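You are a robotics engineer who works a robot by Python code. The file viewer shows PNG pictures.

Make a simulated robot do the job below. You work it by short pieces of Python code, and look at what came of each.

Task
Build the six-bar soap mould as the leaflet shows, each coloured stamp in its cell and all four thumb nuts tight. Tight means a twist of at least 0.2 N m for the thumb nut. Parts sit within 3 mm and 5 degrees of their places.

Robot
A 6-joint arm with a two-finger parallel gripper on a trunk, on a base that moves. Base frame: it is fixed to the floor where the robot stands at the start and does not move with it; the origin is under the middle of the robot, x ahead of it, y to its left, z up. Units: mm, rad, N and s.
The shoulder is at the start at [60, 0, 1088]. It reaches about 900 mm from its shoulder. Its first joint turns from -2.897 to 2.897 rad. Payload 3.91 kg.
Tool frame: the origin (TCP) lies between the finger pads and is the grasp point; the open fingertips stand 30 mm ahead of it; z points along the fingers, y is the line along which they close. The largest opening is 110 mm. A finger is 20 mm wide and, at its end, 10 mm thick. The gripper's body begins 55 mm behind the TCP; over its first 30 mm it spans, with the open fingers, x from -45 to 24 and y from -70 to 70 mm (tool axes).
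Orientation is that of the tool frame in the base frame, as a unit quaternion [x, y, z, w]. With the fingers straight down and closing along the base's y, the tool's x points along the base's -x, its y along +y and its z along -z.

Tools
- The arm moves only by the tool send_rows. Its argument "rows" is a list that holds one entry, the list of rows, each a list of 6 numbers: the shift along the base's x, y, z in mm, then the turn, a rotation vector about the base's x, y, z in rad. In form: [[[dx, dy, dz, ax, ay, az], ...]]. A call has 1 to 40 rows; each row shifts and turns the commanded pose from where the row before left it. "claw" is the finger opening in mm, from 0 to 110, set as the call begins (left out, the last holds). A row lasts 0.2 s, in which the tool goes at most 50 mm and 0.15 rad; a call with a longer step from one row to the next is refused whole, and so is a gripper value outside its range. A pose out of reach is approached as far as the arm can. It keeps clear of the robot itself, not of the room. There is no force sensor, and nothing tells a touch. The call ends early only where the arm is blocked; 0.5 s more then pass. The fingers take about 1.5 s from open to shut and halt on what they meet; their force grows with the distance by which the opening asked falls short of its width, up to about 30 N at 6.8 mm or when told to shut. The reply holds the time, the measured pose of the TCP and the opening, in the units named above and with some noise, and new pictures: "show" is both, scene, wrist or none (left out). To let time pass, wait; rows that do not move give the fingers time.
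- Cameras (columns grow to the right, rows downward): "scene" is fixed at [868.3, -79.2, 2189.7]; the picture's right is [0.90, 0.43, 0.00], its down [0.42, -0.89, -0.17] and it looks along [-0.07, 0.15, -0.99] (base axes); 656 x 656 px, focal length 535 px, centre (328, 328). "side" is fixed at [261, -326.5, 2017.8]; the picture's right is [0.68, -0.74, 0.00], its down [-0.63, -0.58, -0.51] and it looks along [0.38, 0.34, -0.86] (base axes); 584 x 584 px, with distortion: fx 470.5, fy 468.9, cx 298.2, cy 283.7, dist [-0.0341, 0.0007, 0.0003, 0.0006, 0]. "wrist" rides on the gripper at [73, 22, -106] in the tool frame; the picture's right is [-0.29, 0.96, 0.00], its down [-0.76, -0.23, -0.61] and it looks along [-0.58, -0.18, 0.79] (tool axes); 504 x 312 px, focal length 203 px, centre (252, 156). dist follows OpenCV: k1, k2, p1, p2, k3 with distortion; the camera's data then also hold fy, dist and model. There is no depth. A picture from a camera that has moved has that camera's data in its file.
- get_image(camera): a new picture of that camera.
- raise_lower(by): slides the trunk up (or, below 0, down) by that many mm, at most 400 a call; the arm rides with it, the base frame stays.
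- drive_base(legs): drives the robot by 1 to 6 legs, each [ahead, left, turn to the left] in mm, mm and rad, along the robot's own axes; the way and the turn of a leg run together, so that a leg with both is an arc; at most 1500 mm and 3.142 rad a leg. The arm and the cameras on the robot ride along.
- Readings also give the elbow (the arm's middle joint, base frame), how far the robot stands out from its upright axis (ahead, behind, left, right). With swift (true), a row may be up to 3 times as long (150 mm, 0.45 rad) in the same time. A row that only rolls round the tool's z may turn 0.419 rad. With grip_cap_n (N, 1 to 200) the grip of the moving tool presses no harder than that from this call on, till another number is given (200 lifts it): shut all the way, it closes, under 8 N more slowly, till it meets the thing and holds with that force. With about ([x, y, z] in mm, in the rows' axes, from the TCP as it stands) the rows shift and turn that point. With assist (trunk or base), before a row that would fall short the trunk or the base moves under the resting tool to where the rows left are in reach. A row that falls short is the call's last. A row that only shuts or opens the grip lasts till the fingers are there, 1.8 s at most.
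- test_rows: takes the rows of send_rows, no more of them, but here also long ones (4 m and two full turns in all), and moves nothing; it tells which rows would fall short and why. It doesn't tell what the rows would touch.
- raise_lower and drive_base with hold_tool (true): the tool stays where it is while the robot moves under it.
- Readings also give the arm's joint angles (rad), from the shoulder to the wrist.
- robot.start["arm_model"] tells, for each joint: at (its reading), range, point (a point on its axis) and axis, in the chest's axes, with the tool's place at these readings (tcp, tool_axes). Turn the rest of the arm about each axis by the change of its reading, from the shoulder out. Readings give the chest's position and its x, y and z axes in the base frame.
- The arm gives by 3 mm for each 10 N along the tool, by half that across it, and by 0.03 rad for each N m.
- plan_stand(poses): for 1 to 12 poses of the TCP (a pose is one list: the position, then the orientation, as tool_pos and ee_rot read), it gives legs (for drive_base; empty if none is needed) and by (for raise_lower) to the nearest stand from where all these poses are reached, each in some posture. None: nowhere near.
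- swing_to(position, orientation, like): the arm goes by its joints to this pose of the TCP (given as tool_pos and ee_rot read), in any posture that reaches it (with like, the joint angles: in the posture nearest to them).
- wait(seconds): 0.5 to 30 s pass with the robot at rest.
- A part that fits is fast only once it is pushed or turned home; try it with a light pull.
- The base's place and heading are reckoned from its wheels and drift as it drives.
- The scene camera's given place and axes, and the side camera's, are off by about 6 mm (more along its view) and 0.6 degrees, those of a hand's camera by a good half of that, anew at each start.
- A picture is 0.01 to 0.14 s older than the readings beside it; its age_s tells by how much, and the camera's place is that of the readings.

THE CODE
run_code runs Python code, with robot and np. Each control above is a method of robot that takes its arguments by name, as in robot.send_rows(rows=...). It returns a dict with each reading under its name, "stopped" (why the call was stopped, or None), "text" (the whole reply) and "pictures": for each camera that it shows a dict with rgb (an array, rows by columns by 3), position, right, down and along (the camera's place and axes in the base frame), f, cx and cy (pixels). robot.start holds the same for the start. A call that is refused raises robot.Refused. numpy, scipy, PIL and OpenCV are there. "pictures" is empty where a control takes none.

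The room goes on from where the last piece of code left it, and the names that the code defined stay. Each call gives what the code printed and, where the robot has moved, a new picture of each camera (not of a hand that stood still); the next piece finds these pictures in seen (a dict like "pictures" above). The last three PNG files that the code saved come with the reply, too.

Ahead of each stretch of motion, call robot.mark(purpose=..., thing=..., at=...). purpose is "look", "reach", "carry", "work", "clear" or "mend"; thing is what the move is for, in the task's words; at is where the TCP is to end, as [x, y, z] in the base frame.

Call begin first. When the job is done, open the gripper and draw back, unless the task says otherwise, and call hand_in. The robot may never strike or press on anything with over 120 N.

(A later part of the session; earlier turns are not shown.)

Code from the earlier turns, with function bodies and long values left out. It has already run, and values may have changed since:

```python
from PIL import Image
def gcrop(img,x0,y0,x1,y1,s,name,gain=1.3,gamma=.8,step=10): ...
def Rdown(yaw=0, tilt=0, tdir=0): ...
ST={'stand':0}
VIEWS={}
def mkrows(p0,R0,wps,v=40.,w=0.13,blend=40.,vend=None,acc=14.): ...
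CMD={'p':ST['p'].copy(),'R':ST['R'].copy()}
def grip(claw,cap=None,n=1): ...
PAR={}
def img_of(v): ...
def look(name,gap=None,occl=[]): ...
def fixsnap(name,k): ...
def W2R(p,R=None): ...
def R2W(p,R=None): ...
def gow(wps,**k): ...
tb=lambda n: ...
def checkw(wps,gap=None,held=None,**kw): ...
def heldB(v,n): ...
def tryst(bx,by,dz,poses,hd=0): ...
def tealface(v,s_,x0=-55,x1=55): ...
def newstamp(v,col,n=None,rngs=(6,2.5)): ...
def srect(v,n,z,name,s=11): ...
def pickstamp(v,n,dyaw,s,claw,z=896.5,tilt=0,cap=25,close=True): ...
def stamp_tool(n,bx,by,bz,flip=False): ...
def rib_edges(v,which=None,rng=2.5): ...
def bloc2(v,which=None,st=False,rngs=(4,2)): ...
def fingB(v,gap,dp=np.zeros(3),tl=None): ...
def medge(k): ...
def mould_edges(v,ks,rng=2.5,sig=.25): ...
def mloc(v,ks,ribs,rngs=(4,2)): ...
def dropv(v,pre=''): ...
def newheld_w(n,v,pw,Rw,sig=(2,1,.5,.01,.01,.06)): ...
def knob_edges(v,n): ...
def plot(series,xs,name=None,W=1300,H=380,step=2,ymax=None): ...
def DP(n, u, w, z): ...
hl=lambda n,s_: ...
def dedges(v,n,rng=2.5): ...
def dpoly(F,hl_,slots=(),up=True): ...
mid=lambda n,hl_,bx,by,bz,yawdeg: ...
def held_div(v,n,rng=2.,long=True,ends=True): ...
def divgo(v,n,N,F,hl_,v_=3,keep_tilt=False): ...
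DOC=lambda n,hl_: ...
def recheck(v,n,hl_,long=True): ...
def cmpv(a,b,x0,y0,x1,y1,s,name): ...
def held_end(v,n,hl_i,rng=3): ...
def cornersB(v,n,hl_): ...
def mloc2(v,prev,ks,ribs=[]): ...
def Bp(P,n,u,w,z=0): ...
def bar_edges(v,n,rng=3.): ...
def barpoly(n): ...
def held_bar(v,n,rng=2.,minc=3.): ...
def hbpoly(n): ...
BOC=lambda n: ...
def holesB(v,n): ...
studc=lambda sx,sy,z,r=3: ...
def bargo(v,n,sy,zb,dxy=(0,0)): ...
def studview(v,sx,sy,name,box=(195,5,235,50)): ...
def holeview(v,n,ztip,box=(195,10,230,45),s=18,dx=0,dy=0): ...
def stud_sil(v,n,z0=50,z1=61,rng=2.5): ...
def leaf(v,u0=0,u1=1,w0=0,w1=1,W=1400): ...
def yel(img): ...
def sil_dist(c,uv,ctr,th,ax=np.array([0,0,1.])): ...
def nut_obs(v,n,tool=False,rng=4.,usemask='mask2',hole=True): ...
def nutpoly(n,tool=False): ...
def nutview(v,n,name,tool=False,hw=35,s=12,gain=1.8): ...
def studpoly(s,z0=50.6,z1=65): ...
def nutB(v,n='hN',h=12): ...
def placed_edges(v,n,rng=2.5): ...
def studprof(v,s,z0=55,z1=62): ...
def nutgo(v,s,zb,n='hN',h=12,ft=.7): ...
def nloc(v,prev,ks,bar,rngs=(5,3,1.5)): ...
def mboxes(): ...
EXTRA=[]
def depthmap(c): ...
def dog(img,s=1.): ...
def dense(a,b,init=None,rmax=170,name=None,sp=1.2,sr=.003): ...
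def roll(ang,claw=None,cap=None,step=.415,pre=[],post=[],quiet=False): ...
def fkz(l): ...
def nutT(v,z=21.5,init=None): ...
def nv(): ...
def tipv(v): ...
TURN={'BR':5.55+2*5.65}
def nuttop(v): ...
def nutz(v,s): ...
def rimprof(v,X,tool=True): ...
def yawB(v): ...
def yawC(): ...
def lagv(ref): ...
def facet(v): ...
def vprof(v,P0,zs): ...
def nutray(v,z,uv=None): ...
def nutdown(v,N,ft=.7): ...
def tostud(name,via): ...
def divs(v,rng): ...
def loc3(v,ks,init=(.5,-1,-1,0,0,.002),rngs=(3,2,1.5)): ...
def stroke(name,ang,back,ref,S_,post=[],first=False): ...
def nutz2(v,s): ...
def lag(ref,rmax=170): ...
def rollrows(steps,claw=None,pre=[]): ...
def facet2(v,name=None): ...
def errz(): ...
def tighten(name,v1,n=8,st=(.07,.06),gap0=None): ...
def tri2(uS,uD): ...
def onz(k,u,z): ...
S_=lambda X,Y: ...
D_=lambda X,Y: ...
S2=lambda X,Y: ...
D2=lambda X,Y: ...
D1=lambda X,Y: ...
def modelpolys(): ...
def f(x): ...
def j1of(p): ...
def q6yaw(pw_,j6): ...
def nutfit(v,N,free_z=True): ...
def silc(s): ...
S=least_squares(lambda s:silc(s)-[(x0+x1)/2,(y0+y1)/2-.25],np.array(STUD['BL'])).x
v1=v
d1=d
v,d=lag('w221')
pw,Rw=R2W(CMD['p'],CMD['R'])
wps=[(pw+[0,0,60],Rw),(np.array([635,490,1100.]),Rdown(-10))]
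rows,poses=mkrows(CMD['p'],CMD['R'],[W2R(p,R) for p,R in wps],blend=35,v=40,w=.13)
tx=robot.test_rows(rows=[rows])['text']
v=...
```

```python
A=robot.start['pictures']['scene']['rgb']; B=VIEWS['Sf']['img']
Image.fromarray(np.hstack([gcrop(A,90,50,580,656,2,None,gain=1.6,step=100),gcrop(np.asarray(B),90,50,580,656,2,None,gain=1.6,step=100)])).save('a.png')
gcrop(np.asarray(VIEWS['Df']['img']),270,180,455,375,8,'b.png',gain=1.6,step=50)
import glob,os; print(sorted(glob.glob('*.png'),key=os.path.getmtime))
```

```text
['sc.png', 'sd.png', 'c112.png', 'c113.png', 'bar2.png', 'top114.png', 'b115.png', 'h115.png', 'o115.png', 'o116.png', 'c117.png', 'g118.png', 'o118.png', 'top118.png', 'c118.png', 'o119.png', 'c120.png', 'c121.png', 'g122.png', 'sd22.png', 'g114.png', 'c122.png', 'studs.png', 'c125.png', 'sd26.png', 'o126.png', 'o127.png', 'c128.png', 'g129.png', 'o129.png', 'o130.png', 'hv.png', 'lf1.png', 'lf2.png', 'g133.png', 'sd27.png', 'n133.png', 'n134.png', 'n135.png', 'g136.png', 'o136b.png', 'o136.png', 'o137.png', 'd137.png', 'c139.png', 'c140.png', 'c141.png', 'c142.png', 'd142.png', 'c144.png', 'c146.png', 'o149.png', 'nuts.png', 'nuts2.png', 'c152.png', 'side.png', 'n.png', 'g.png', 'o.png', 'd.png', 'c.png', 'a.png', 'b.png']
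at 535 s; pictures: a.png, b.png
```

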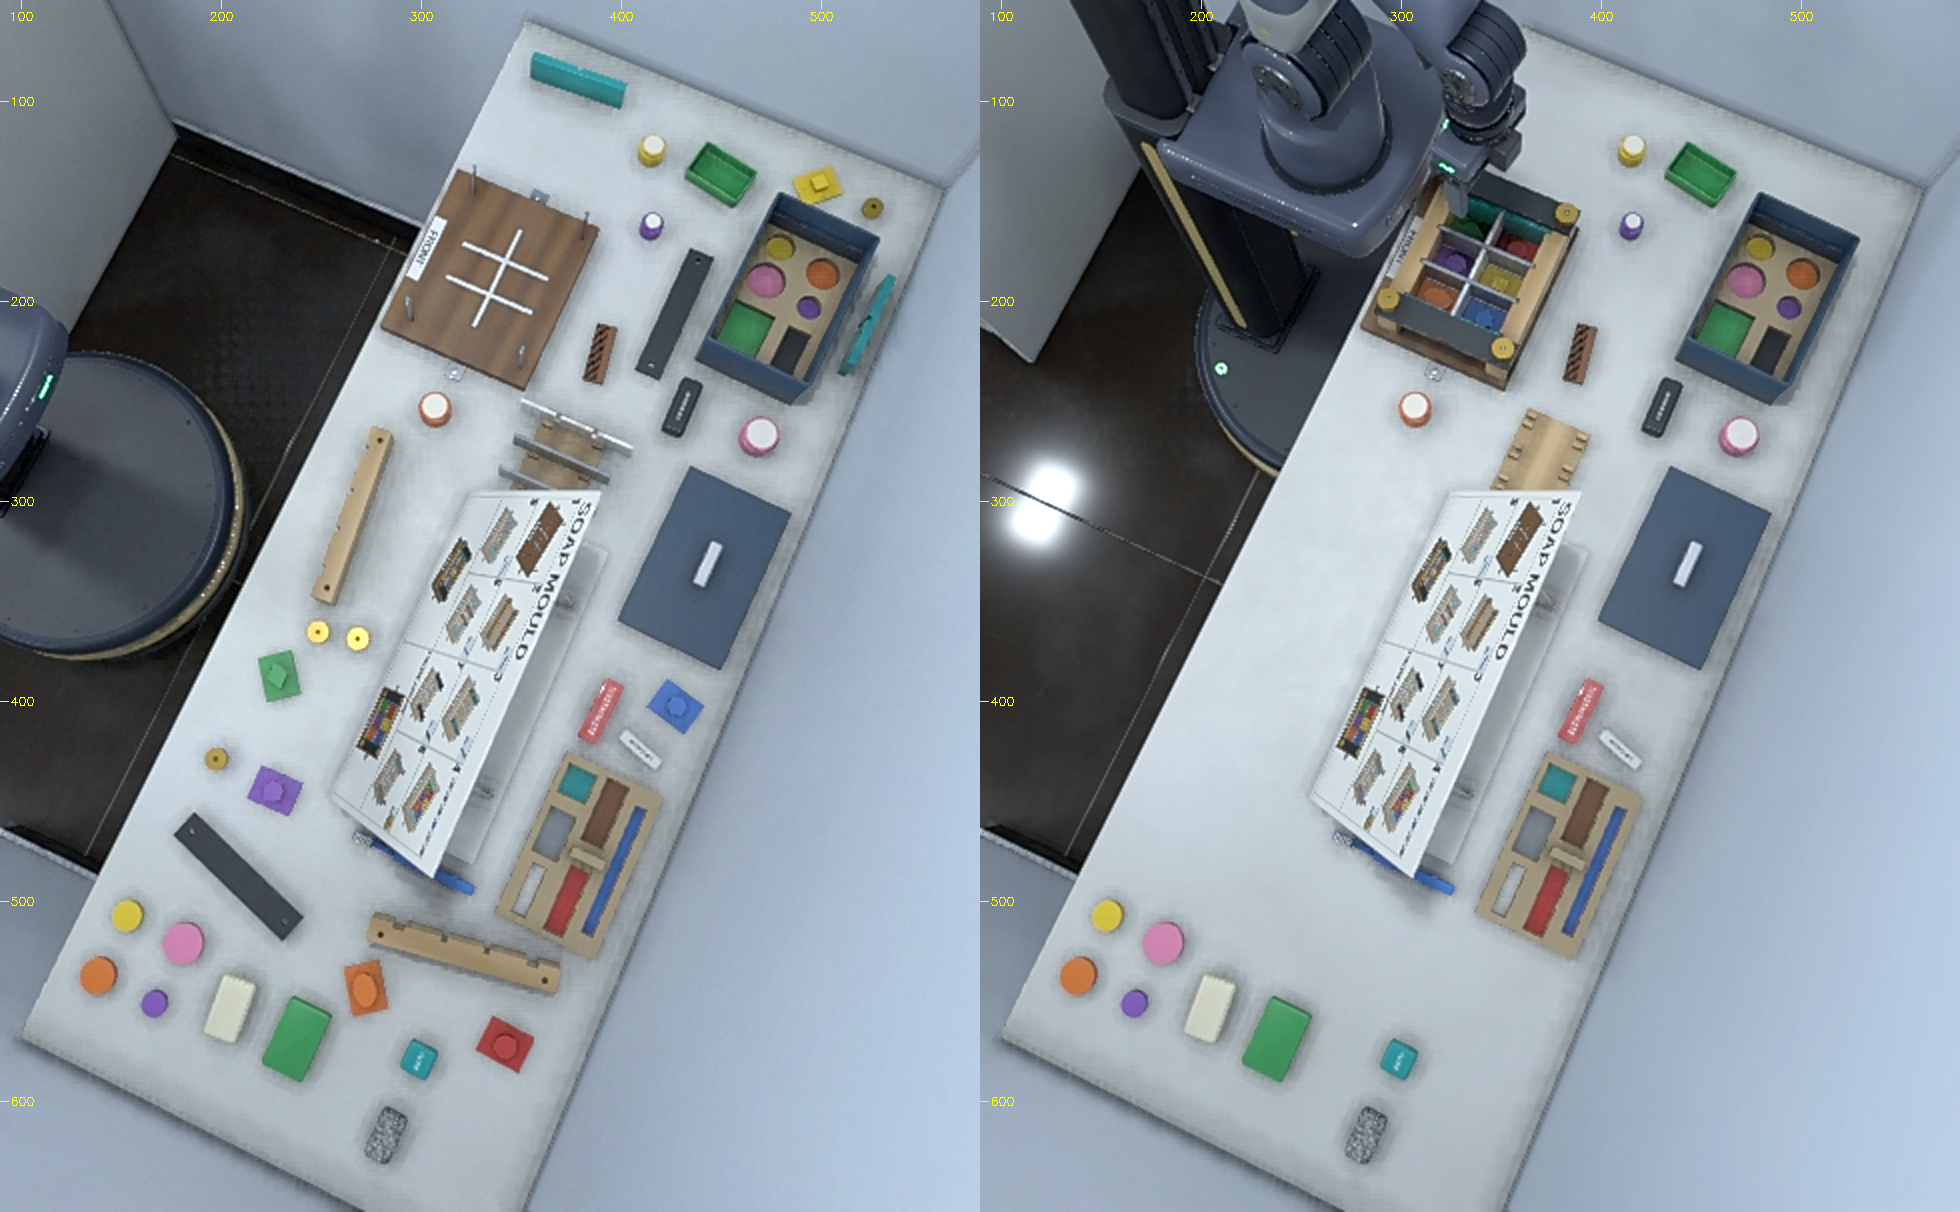

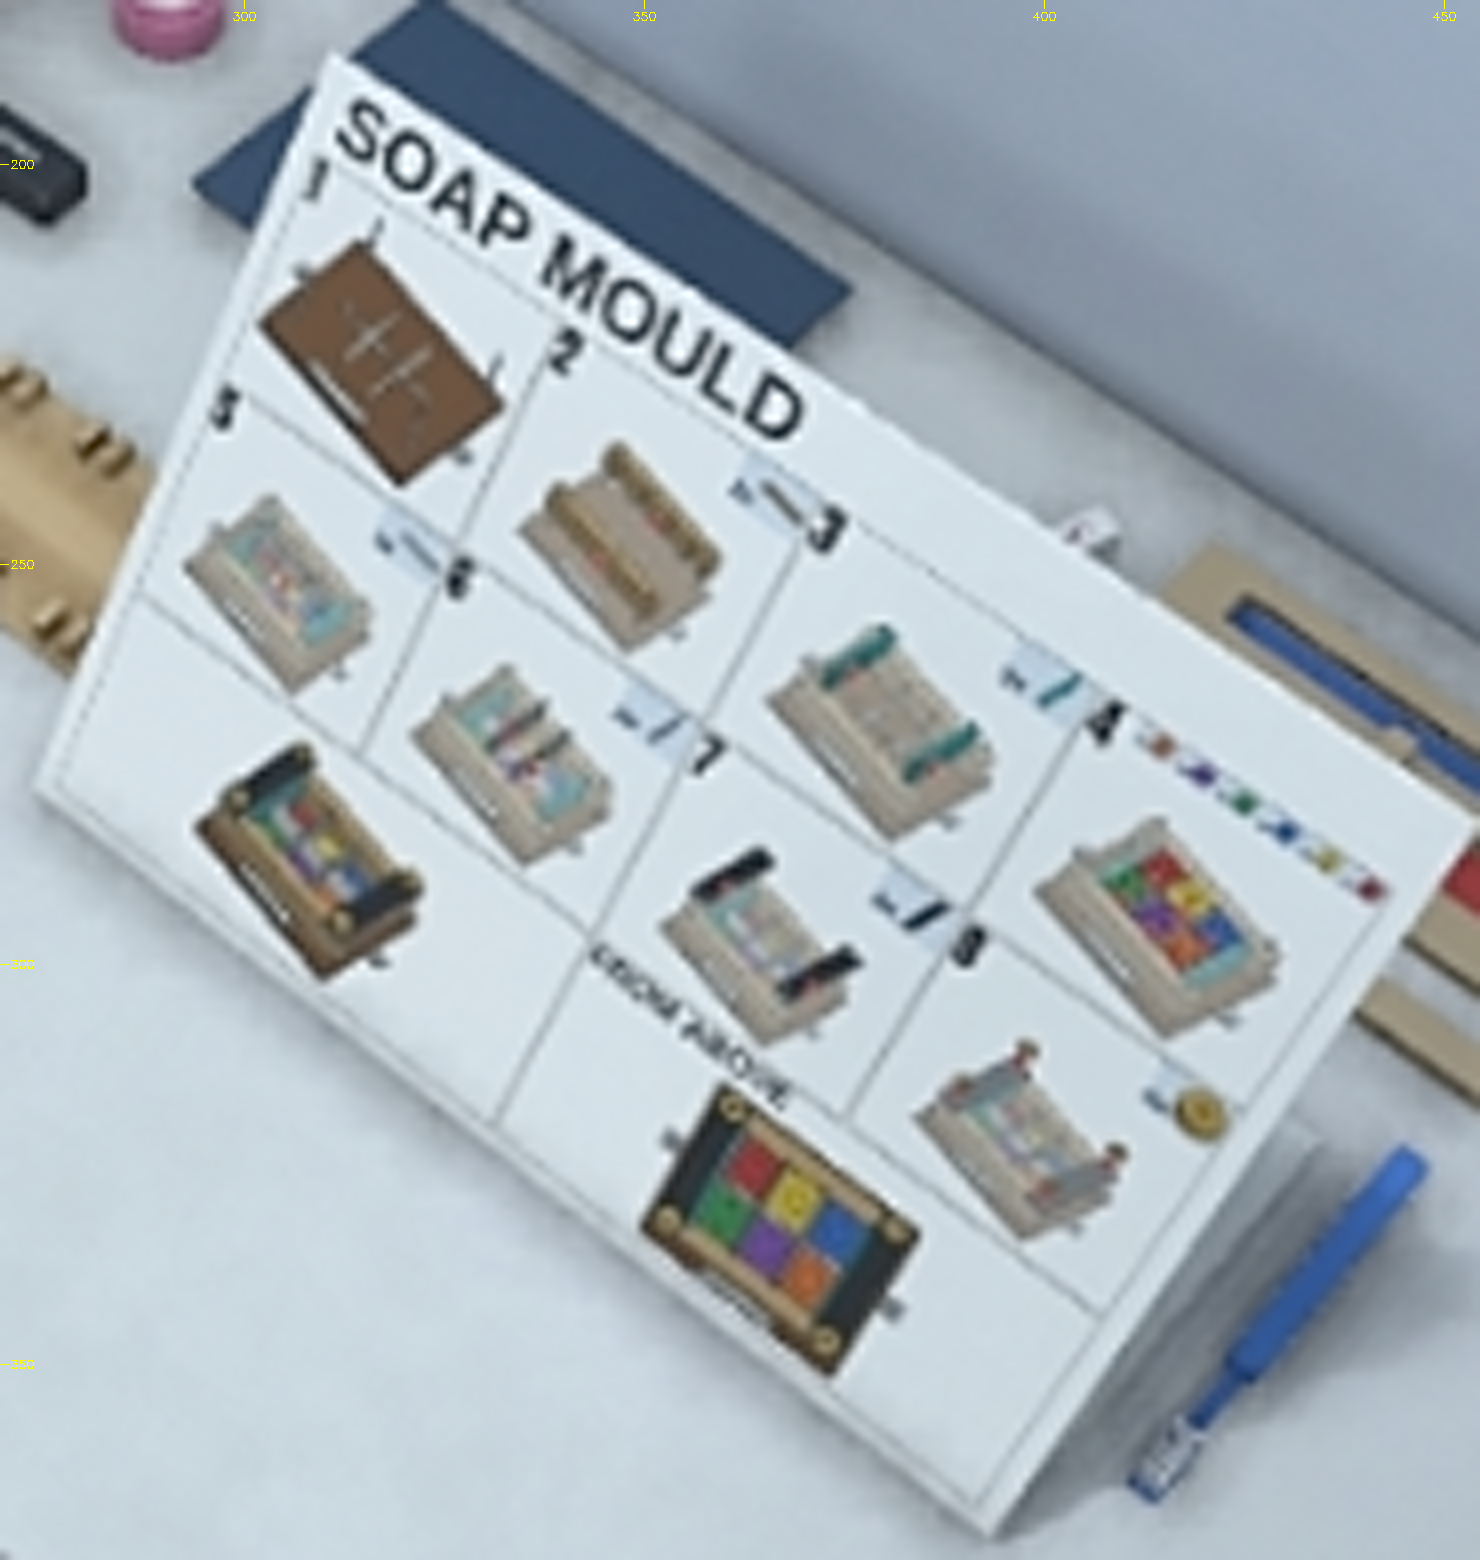

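Request:
hand_in()

```text
Handed in.
```

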